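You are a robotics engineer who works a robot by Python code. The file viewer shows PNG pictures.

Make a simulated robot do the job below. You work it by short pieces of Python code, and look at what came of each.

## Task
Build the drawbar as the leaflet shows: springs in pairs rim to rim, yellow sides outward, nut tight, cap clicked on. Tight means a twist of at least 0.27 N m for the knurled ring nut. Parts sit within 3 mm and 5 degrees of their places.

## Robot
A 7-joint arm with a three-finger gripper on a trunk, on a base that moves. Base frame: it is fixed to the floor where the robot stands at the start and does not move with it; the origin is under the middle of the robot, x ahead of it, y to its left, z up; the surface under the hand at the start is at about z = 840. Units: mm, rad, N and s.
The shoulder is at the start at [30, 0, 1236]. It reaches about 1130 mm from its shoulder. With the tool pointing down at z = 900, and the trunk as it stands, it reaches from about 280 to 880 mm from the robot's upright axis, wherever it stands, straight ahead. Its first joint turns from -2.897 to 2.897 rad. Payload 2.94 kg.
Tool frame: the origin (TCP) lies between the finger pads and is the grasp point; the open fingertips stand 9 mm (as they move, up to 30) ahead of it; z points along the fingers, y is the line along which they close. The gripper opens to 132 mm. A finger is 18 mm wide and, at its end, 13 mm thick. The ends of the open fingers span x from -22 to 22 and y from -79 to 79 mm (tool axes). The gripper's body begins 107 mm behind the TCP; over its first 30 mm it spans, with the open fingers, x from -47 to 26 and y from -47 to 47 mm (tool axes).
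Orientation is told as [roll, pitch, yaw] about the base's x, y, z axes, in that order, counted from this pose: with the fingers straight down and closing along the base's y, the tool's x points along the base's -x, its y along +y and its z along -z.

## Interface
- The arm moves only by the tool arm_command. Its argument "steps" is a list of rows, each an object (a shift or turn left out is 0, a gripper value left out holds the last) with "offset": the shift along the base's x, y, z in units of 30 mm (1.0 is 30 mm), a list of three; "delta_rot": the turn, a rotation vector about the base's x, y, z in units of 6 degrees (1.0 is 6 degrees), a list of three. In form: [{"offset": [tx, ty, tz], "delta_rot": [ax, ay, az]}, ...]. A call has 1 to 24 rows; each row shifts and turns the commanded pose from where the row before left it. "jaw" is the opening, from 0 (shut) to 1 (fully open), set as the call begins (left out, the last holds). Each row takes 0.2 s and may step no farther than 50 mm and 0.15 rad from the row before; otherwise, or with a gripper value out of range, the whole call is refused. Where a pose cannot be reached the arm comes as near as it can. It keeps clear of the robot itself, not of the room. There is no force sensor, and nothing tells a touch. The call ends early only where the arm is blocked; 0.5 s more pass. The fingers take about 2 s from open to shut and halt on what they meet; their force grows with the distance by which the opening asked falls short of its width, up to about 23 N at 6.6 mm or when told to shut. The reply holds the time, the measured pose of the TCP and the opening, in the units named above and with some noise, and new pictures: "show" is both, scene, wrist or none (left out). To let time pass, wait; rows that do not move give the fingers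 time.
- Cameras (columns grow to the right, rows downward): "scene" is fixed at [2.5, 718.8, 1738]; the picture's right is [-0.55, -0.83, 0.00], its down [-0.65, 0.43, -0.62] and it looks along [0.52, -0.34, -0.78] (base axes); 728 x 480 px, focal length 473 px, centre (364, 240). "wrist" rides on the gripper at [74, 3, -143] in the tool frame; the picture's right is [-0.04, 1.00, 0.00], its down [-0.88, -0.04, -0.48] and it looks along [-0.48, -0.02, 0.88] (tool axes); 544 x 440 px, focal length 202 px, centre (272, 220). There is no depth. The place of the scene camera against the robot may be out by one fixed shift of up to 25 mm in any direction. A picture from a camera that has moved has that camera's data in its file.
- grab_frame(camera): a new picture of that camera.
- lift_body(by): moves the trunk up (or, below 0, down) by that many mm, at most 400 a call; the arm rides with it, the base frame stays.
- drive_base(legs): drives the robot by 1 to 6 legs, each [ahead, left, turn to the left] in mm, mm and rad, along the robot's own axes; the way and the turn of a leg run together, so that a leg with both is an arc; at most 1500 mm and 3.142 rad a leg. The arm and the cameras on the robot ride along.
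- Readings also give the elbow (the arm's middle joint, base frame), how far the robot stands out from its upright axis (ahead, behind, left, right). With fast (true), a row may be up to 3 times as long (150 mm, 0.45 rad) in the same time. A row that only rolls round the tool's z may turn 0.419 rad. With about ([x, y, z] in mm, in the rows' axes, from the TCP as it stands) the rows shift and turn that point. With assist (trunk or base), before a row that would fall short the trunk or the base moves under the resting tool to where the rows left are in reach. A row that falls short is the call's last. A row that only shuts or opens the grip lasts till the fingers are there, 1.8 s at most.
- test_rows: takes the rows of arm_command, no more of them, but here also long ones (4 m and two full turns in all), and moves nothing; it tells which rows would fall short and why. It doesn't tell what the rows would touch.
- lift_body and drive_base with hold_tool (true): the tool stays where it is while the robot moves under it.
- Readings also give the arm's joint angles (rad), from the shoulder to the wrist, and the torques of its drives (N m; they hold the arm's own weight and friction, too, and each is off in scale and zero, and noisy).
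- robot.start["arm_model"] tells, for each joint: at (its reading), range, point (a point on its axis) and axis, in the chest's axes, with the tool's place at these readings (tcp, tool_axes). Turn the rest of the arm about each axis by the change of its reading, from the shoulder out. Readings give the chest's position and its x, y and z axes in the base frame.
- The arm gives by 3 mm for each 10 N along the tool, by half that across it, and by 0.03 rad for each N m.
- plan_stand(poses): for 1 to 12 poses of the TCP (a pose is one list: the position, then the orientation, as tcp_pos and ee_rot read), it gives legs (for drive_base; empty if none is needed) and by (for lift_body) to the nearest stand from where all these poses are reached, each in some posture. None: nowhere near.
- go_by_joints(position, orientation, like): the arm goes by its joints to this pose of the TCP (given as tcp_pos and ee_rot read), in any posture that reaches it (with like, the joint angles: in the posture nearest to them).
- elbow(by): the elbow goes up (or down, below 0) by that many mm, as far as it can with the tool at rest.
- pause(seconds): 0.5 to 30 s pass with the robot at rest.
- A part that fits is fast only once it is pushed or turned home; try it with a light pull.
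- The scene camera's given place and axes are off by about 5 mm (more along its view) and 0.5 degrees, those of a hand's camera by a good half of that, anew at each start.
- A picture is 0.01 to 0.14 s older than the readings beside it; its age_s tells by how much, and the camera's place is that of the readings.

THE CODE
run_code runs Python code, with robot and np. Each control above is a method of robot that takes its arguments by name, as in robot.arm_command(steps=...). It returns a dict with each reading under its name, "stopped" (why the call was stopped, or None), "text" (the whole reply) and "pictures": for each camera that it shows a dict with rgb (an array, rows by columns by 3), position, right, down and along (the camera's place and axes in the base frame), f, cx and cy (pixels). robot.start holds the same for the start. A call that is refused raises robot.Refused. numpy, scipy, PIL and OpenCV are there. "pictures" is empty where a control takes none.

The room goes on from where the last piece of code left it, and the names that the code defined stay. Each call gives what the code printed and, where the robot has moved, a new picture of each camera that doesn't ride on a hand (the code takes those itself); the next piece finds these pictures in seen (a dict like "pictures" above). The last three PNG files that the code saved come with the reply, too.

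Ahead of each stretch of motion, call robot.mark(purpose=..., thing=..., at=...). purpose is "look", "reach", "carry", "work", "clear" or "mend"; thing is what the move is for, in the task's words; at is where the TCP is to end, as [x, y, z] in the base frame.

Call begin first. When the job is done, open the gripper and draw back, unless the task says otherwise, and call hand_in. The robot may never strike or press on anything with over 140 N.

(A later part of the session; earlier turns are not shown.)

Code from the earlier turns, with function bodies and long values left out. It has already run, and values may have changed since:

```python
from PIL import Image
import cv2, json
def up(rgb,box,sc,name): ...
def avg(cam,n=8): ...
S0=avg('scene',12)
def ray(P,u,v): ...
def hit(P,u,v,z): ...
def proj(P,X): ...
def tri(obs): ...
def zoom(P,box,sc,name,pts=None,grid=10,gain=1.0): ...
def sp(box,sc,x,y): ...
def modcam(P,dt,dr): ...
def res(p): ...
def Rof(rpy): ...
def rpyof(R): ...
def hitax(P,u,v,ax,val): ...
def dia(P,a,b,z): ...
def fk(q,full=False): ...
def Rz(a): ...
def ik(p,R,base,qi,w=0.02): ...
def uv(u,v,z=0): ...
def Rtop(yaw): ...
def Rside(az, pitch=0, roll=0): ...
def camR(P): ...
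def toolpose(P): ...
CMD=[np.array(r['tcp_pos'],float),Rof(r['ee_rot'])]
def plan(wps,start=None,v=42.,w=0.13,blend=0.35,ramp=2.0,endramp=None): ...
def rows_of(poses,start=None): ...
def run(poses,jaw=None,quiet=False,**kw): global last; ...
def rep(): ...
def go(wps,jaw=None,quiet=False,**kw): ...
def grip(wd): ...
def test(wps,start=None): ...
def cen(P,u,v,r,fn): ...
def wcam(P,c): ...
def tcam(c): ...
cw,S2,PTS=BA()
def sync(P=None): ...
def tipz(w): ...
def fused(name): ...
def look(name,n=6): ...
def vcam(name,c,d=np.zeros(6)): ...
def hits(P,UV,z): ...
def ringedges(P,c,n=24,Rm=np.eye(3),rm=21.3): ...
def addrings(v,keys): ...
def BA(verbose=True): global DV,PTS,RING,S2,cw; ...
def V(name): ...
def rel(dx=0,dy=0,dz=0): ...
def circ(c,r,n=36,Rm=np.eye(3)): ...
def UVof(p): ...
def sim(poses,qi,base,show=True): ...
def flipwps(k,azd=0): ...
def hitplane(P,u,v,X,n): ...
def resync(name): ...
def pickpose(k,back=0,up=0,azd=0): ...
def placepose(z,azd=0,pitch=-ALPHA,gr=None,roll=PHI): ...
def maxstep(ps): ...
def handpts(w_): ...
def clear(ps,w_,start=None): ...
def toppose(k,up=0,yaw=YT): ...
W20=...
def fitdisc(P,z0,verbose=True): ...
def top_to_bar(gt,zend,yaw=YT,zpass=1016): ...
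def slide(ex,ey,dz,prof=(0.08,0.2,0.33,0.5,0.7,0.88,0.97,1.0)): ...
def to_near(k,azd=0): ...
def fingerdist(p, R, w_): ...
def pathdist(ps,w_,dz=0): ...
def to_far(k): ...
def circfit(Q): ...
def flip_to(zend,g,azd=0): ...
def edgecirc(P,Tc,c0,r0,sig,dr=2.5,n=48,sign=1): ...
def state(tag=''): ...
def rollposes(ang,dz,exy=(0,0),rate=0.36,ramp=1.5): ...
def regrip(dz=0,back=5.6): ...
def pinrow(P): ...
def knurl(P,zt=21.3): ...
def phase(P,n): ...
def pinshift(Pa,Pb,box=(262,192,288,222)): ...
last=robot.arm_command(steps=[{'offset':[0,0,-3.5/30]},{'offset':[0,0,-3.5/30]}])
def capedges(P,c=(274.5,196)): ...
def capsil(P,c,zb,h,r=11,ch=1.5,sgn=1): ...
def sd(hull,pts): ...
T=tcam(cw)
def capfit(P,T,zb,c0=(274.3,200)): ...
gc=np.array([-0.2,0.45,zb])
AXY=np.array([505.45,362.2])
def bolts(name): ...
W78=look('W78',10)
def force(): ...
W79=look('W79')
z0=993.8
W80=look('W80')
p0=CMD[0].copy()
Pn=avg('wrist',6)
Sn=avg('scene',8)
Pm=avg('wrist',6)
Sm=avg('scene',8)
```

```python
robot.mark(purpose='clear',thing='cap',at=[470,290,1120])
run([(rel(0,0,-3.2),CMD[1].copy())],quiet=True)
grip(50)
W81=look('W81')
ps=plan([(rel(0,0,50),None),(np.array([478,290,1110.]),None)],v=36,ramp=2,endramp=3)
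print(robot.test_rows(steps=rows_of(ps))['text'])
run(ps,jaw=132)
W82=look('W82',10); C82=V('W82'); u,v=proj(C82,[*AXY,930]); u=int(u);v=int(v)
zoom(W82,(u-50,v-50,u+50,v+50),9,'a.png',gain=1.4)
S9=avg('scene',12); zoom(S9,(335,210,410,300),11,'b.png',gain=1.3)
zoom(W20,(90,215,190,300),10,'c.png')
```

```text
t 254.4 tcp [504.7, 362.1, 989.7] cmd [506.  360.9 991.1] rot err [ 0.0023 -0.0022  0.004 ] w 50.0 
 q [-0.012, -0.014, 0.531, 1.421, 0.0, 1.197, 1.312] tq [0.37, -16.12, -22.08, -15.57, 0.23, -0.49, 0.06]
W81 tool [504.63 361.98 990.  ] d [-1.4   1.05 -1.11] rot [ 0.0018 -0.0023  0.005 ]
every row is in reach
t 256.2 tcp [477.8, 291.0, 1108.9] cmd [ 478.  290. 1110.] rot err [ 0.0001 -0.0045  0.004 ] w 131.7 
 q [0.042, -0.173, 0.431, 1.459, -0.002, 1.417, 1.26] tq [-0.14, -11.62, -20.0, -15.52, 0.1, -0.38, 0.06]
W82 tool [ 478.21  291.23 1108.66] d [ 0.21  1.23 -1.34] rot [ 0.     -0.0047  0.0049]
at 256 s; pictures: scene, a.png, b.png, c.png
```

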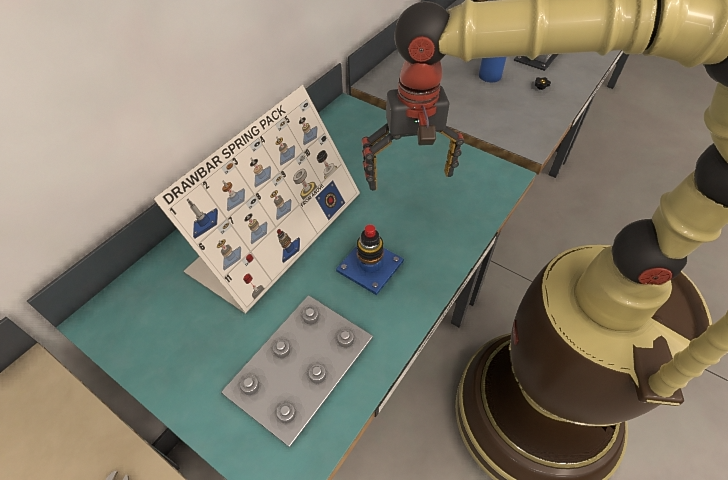

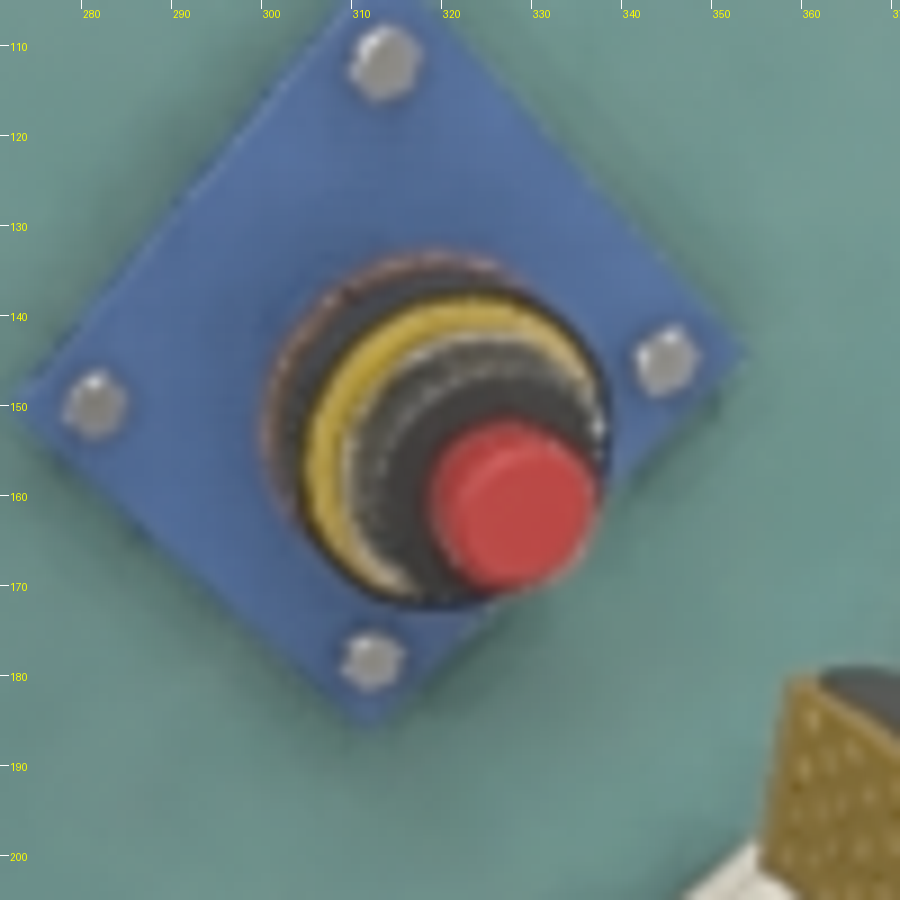

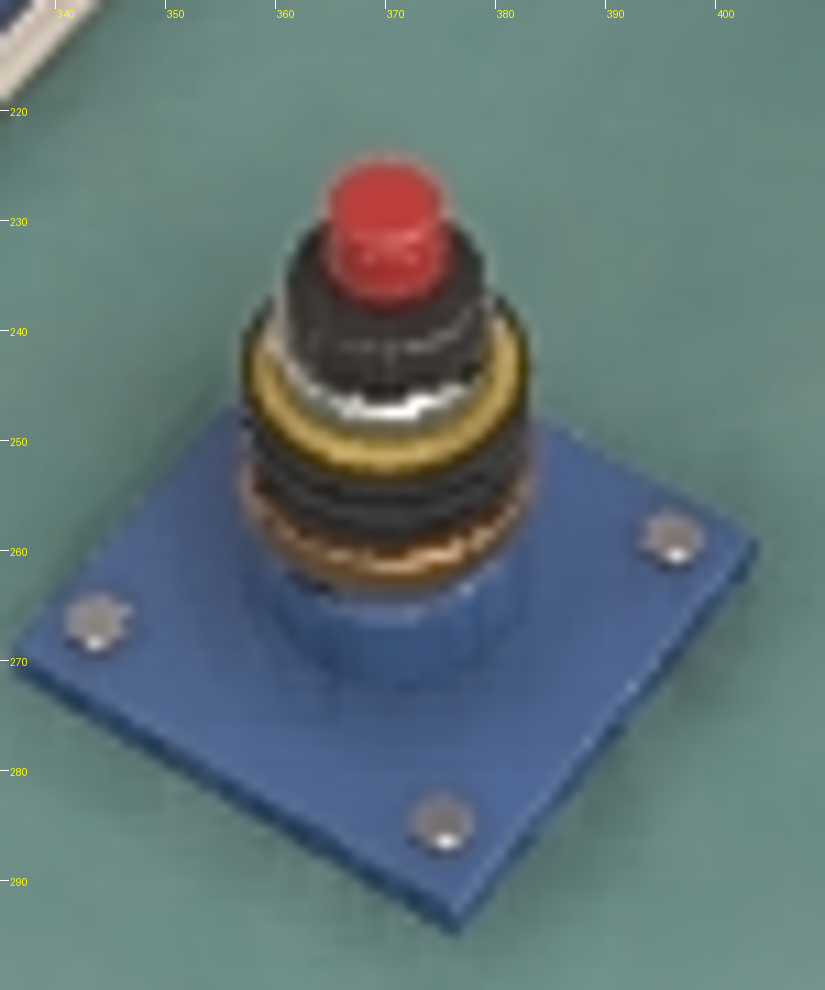

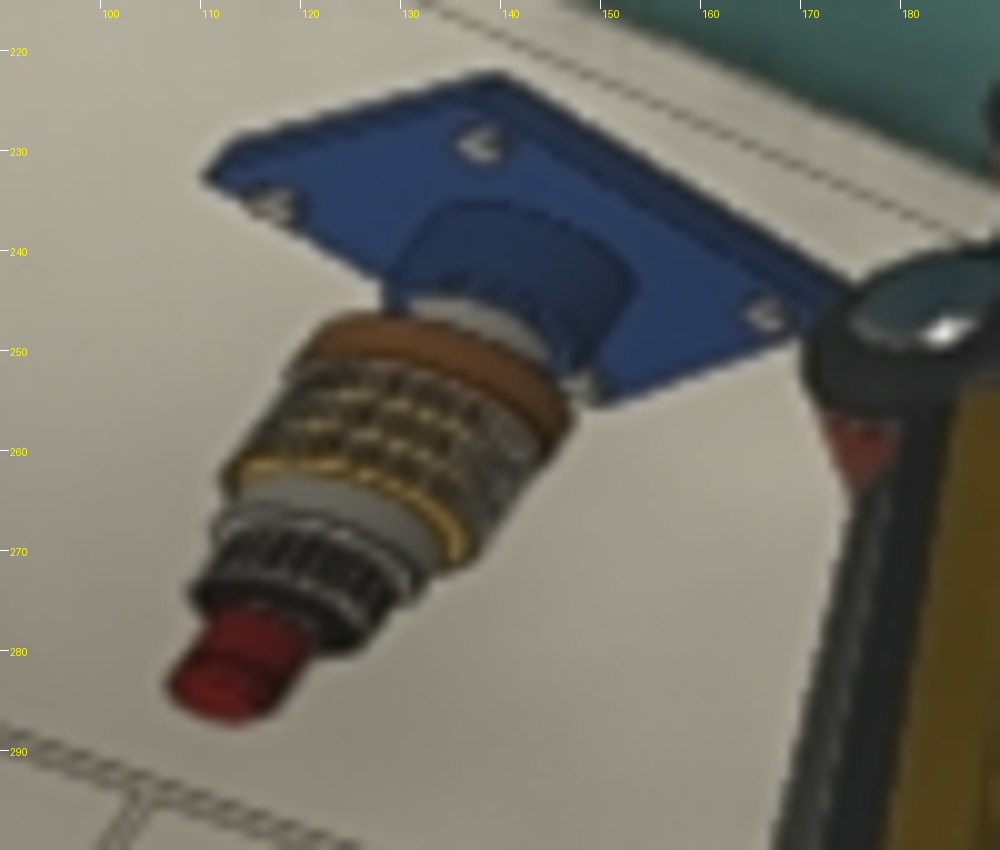

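```python
TL,r1=tri([(S2,154.5,198.5),(V('W16'),144.5,105)]); TR,r2=tri([(S2,303,85),(V('W16'),354.5,80.8)]); print(TL,TR,r1,r2)
BL,BR=PTS['leaf_bl'],PTS['leaf_br']; ex=(BR-BL+TR-TL); ex/=np.linalg.norm(ex); ey=(TL-BL+TR-BR); ey-=ex*(ey@ex); ey/=np.linalg.norm(ey)
C20=V('W20'); c0=hitplane(C20,128,258,BL,np.cross(ex,ey))
gx,gy=np.meshgrid(np.arange(-40,40,0.08),np.arange(45,-45,-0.08)); X=c0+gx[...,None]*ex+gy[...,None]*ey; q=proj(C20,X)
img=cv2.remap(W20['rgb'],(q[...,0]-0.5).astype(np.float32),(q[...,1]-0.5).astype(np.float32),cv2.INTER_CUBIC)
Image.fromarray((255*(img/255.)**(1/1.5)).astype(np.uint8)).save('a.png')
zoom(S9,(350,215,392,270),18,'b.png',gain=1.3,pts=np.r_[proj(S2,circ([*AXY,960.3],11,24)),proj(S2,circ([*AXY,976],9.5,24)),proj(S2,circ([*AXY,952.8],17.5,24))])
d=np.abs(S9['rgb'].astype(int)-S0['rgb'].astype(int)).max(2)
Image.fromarray(np.clip(d*4,0,255).astype(np.uint8)).save('c.png')
```

```text
[ 691.19641917  701.555116   1104.55100215] [ 845.20258885  312.59181078 1103.84676062] [array([ 0.06, -0.3 ]), array([-0.17,  0.2 ])] [array([ 0.12, -0.08]), array([-0.16,  0.13])]
at 256 s; pictures: a.png, b.png, c.png
```

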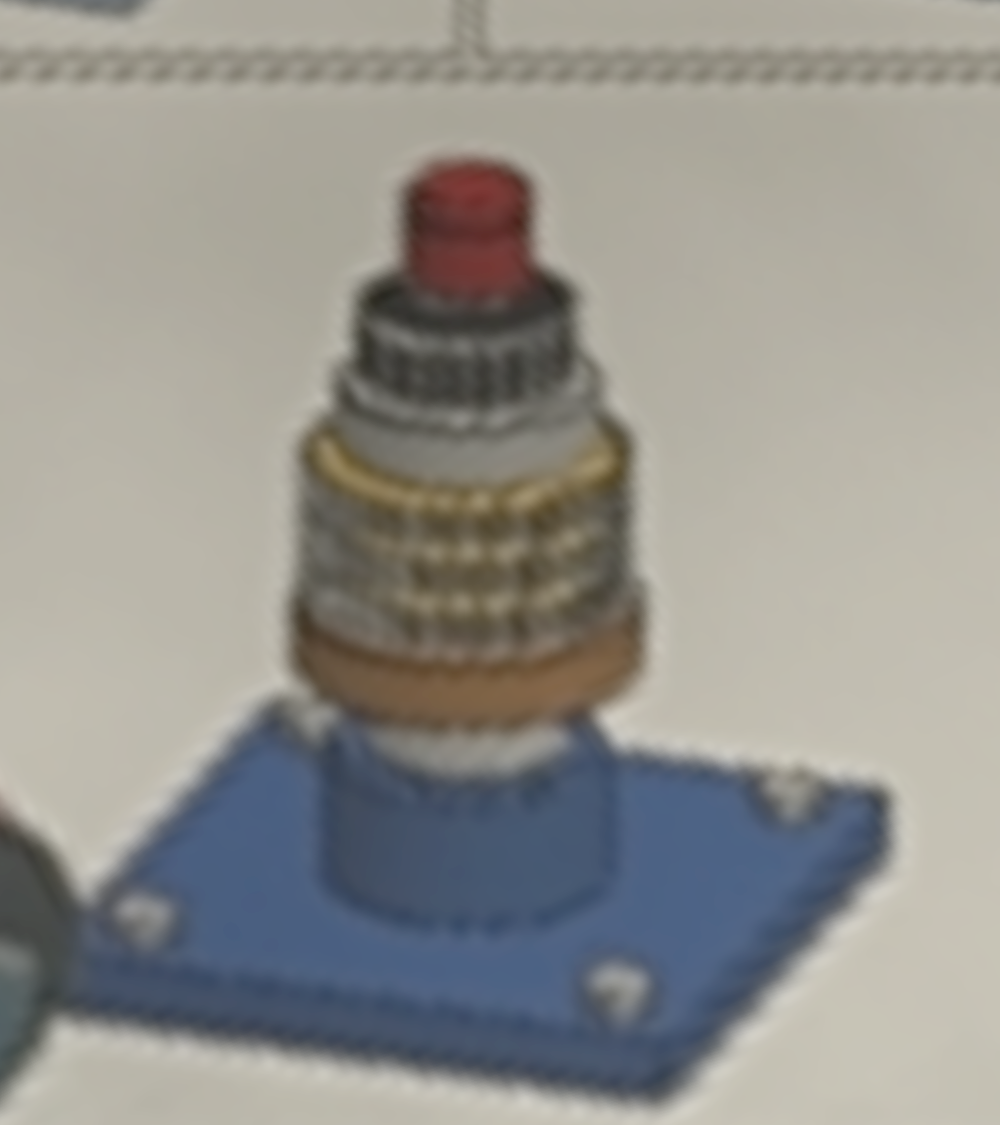

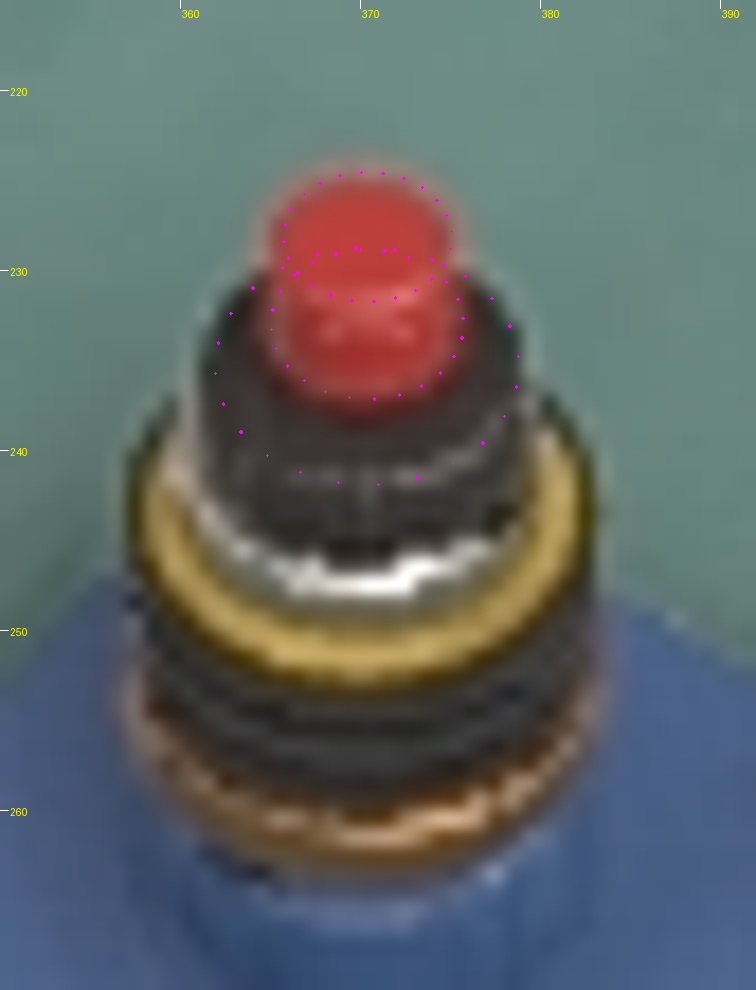

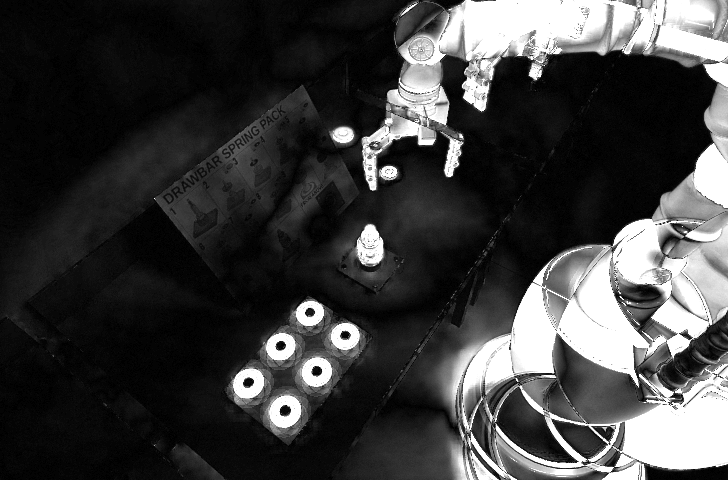

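```python
nrm=np.cross(ex,ey)
def rect(names,c0,wx,wy,res=0.08):
    gx,gy=np.meshgrid(np.arange(-wx,wx,res),np.arange(wy,-wy,-res)); X=c0+gx[...,None]*ex+gy[...,None]*ey; out=[]
    for n in names:
        C=V(n); q=proj(C,X); im=cv2.remap(C['rgb'],(q[...,0]-0.5).astype(np.float32),(q[...,1]-0.5).astype(np.float32),cv2.INTER_CUBIC); out.append(im)
    return (255*(np.hstack(out)/255.)**(1/1.3)).astype(np.uint8)
c1=hitplane(V('W16'),169,138,BL,nrm); c11=hitplane(V('W20'),235,275,BL,nrm)
print((c0-BL)@ex,(c0-BL)@ey,(c1-BL)@ex,(c1-BL)@ey,(c11-BL)@ex,(c11-BL)@ey)
Image.fromarray(rect(['W37','W16'],c1,40,45,0.1)).save('a.png')
Image.fromarray(rect(['W20','W37','W25'],c11,22,40,0.08)).save('b.png')
Image.fromarray(rect(['W20','W37'],c0,36,45,0.09)).save('c.png')
```

```text
173.38356679318912 55.686596559725 50.11434425727591 226.66362951910477 51.57420017298046 27.361784135525287
at 256 s; pictures: a.png, b.png, c.png
```

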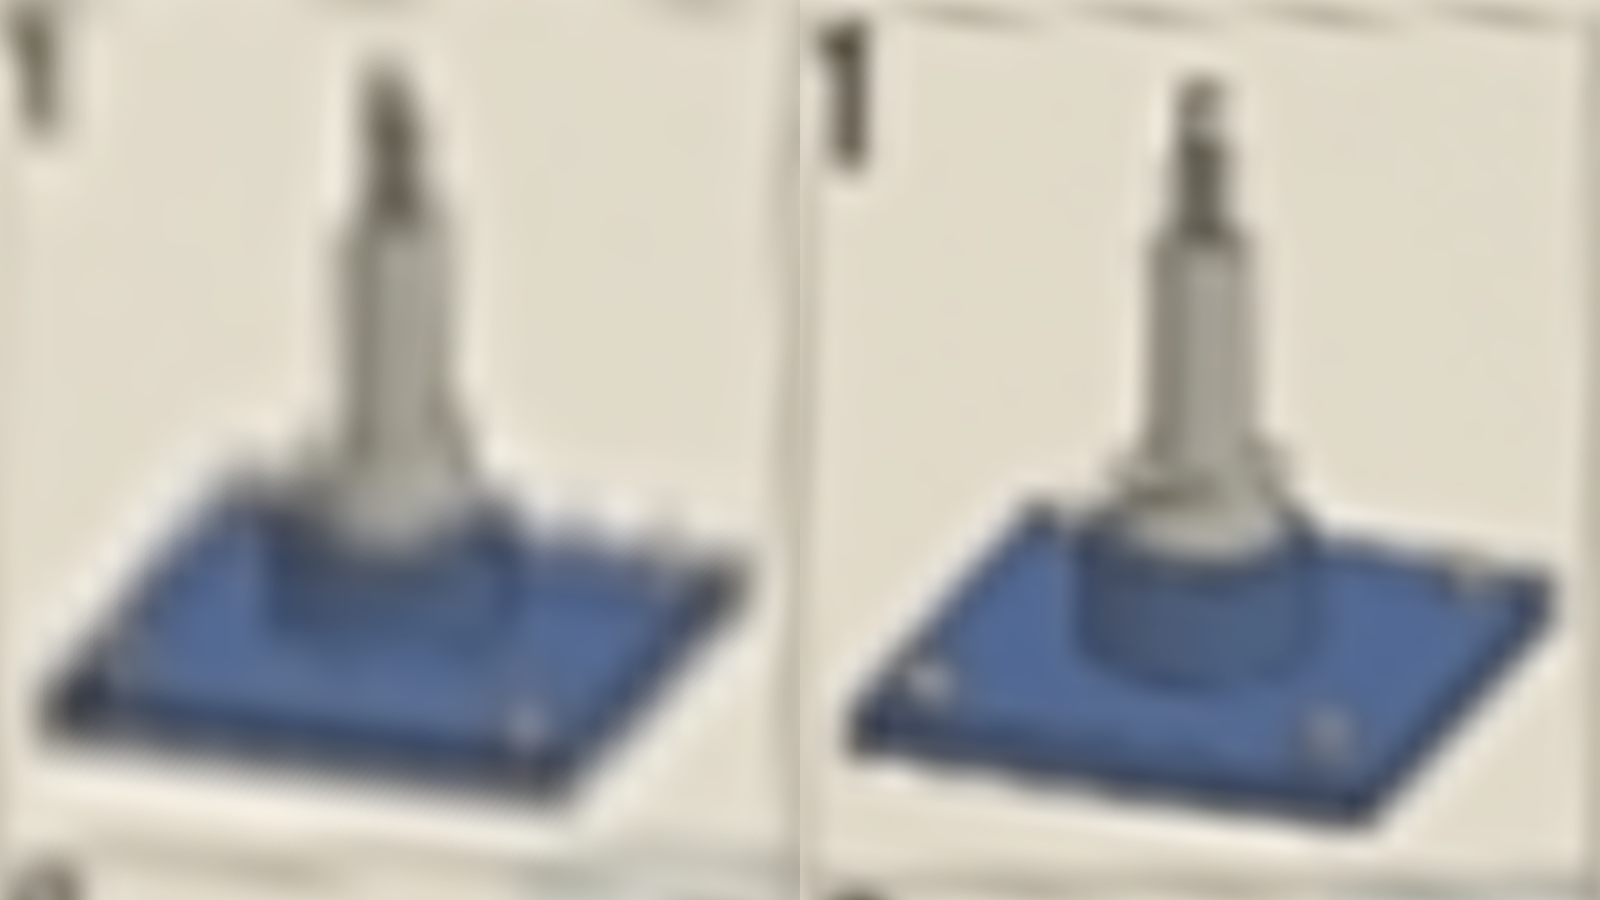

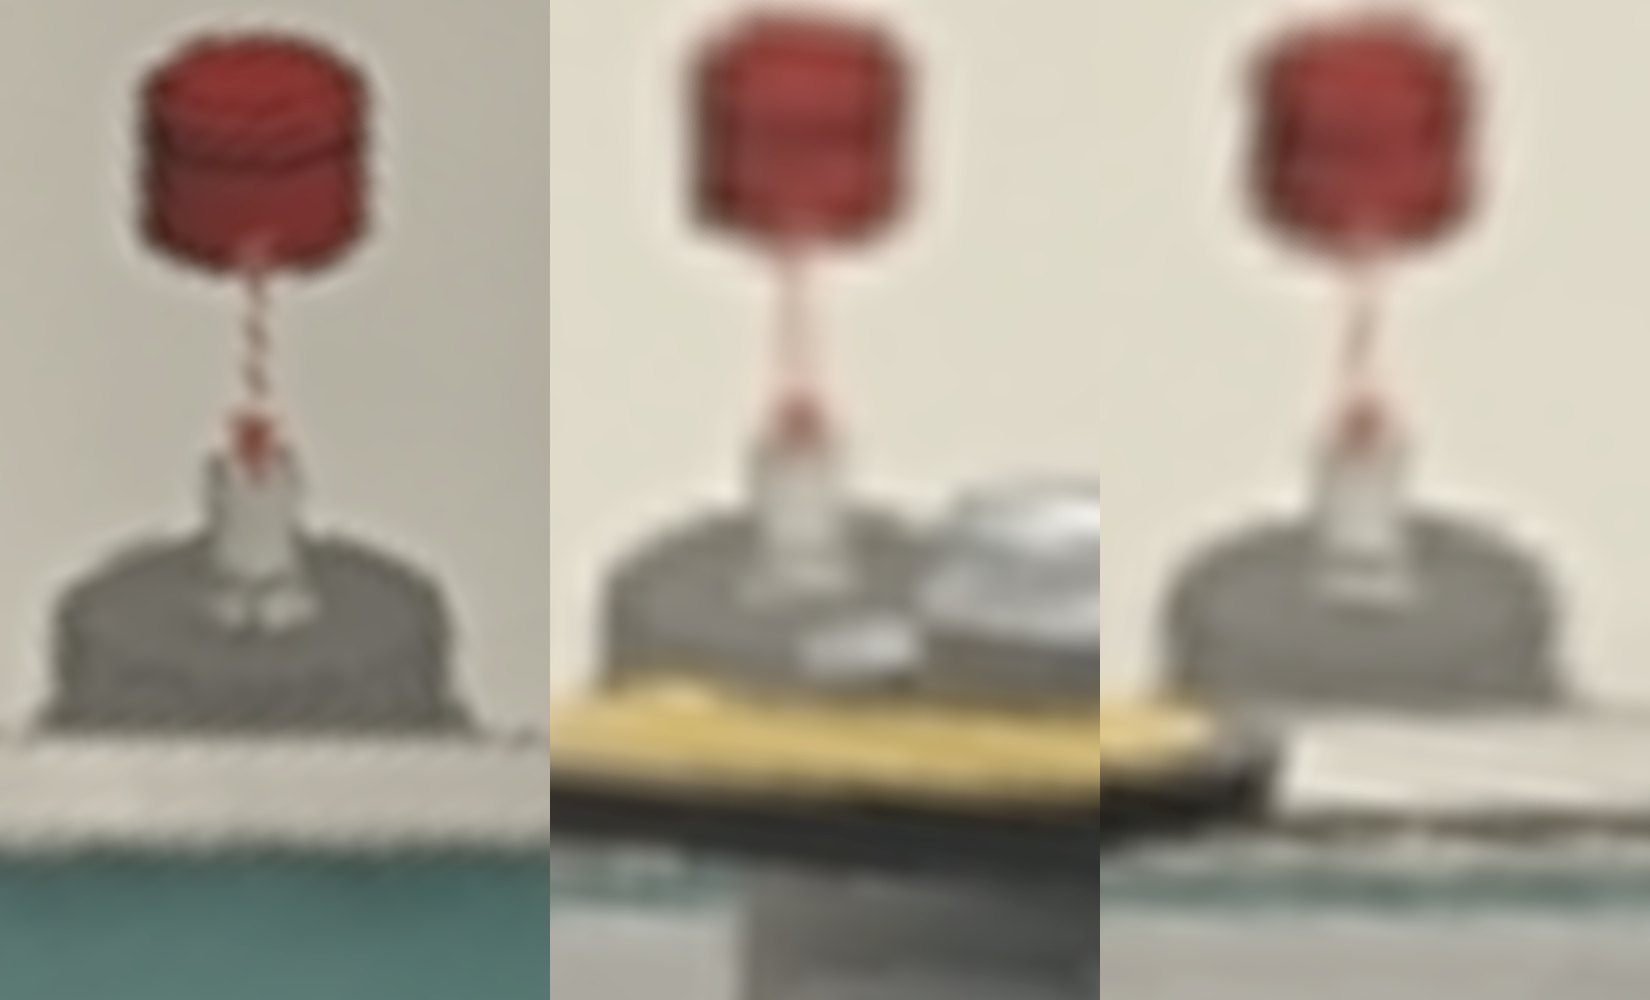

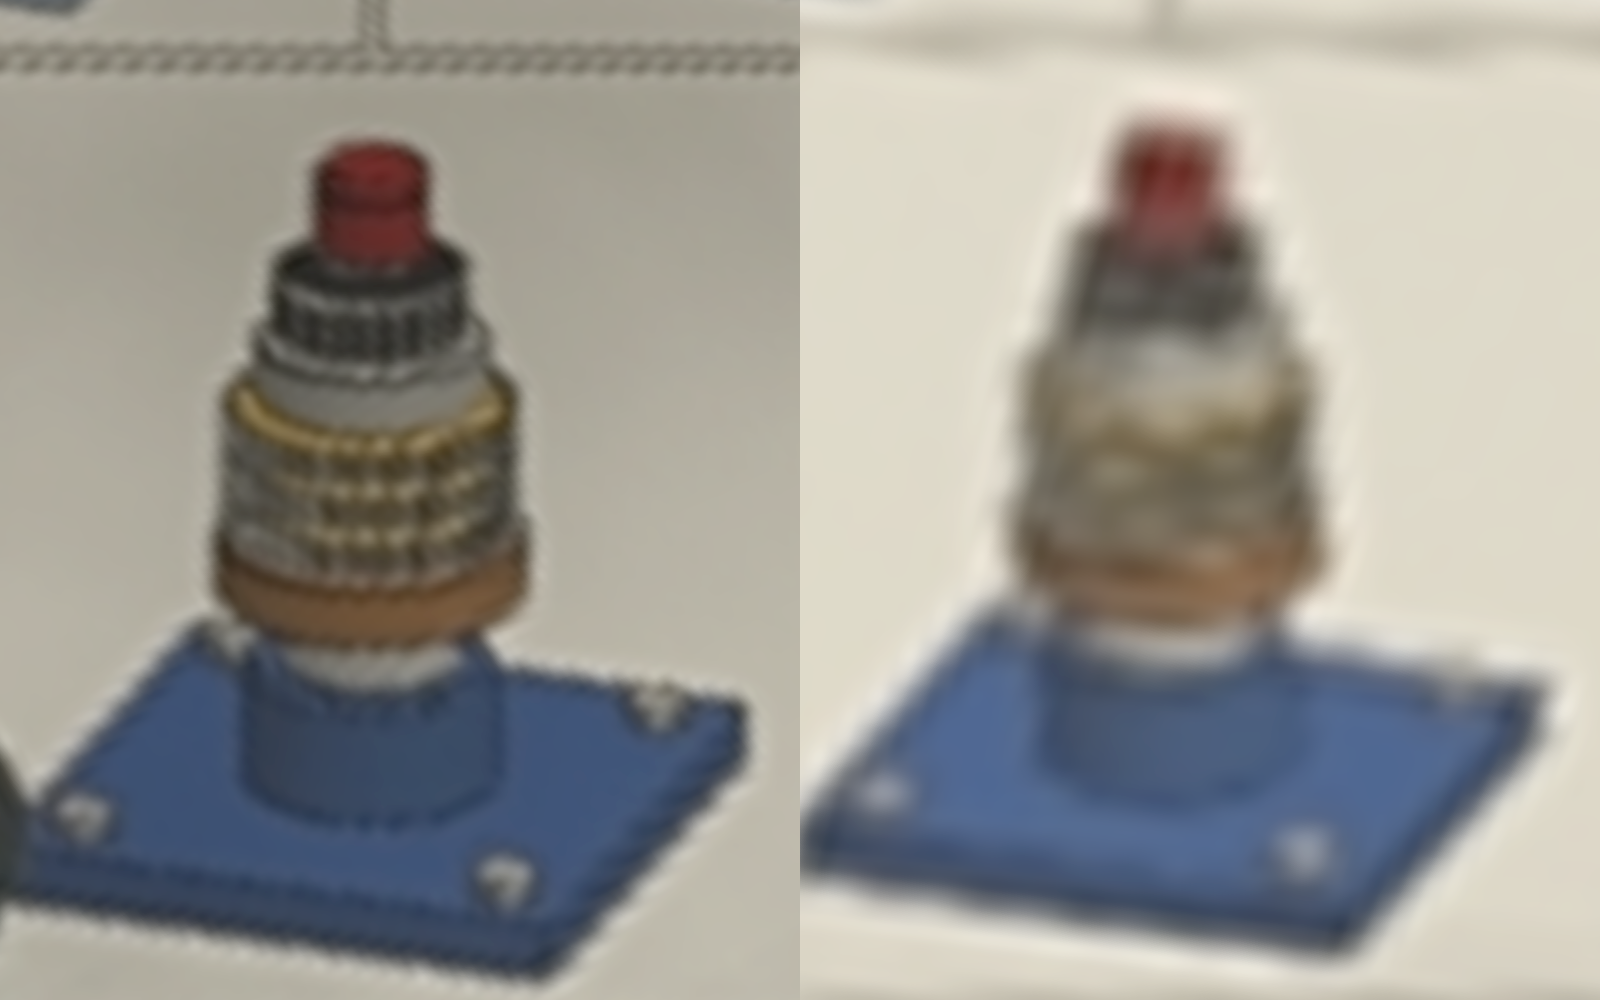

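Request:
hand_in()

```text
Handed in.
```

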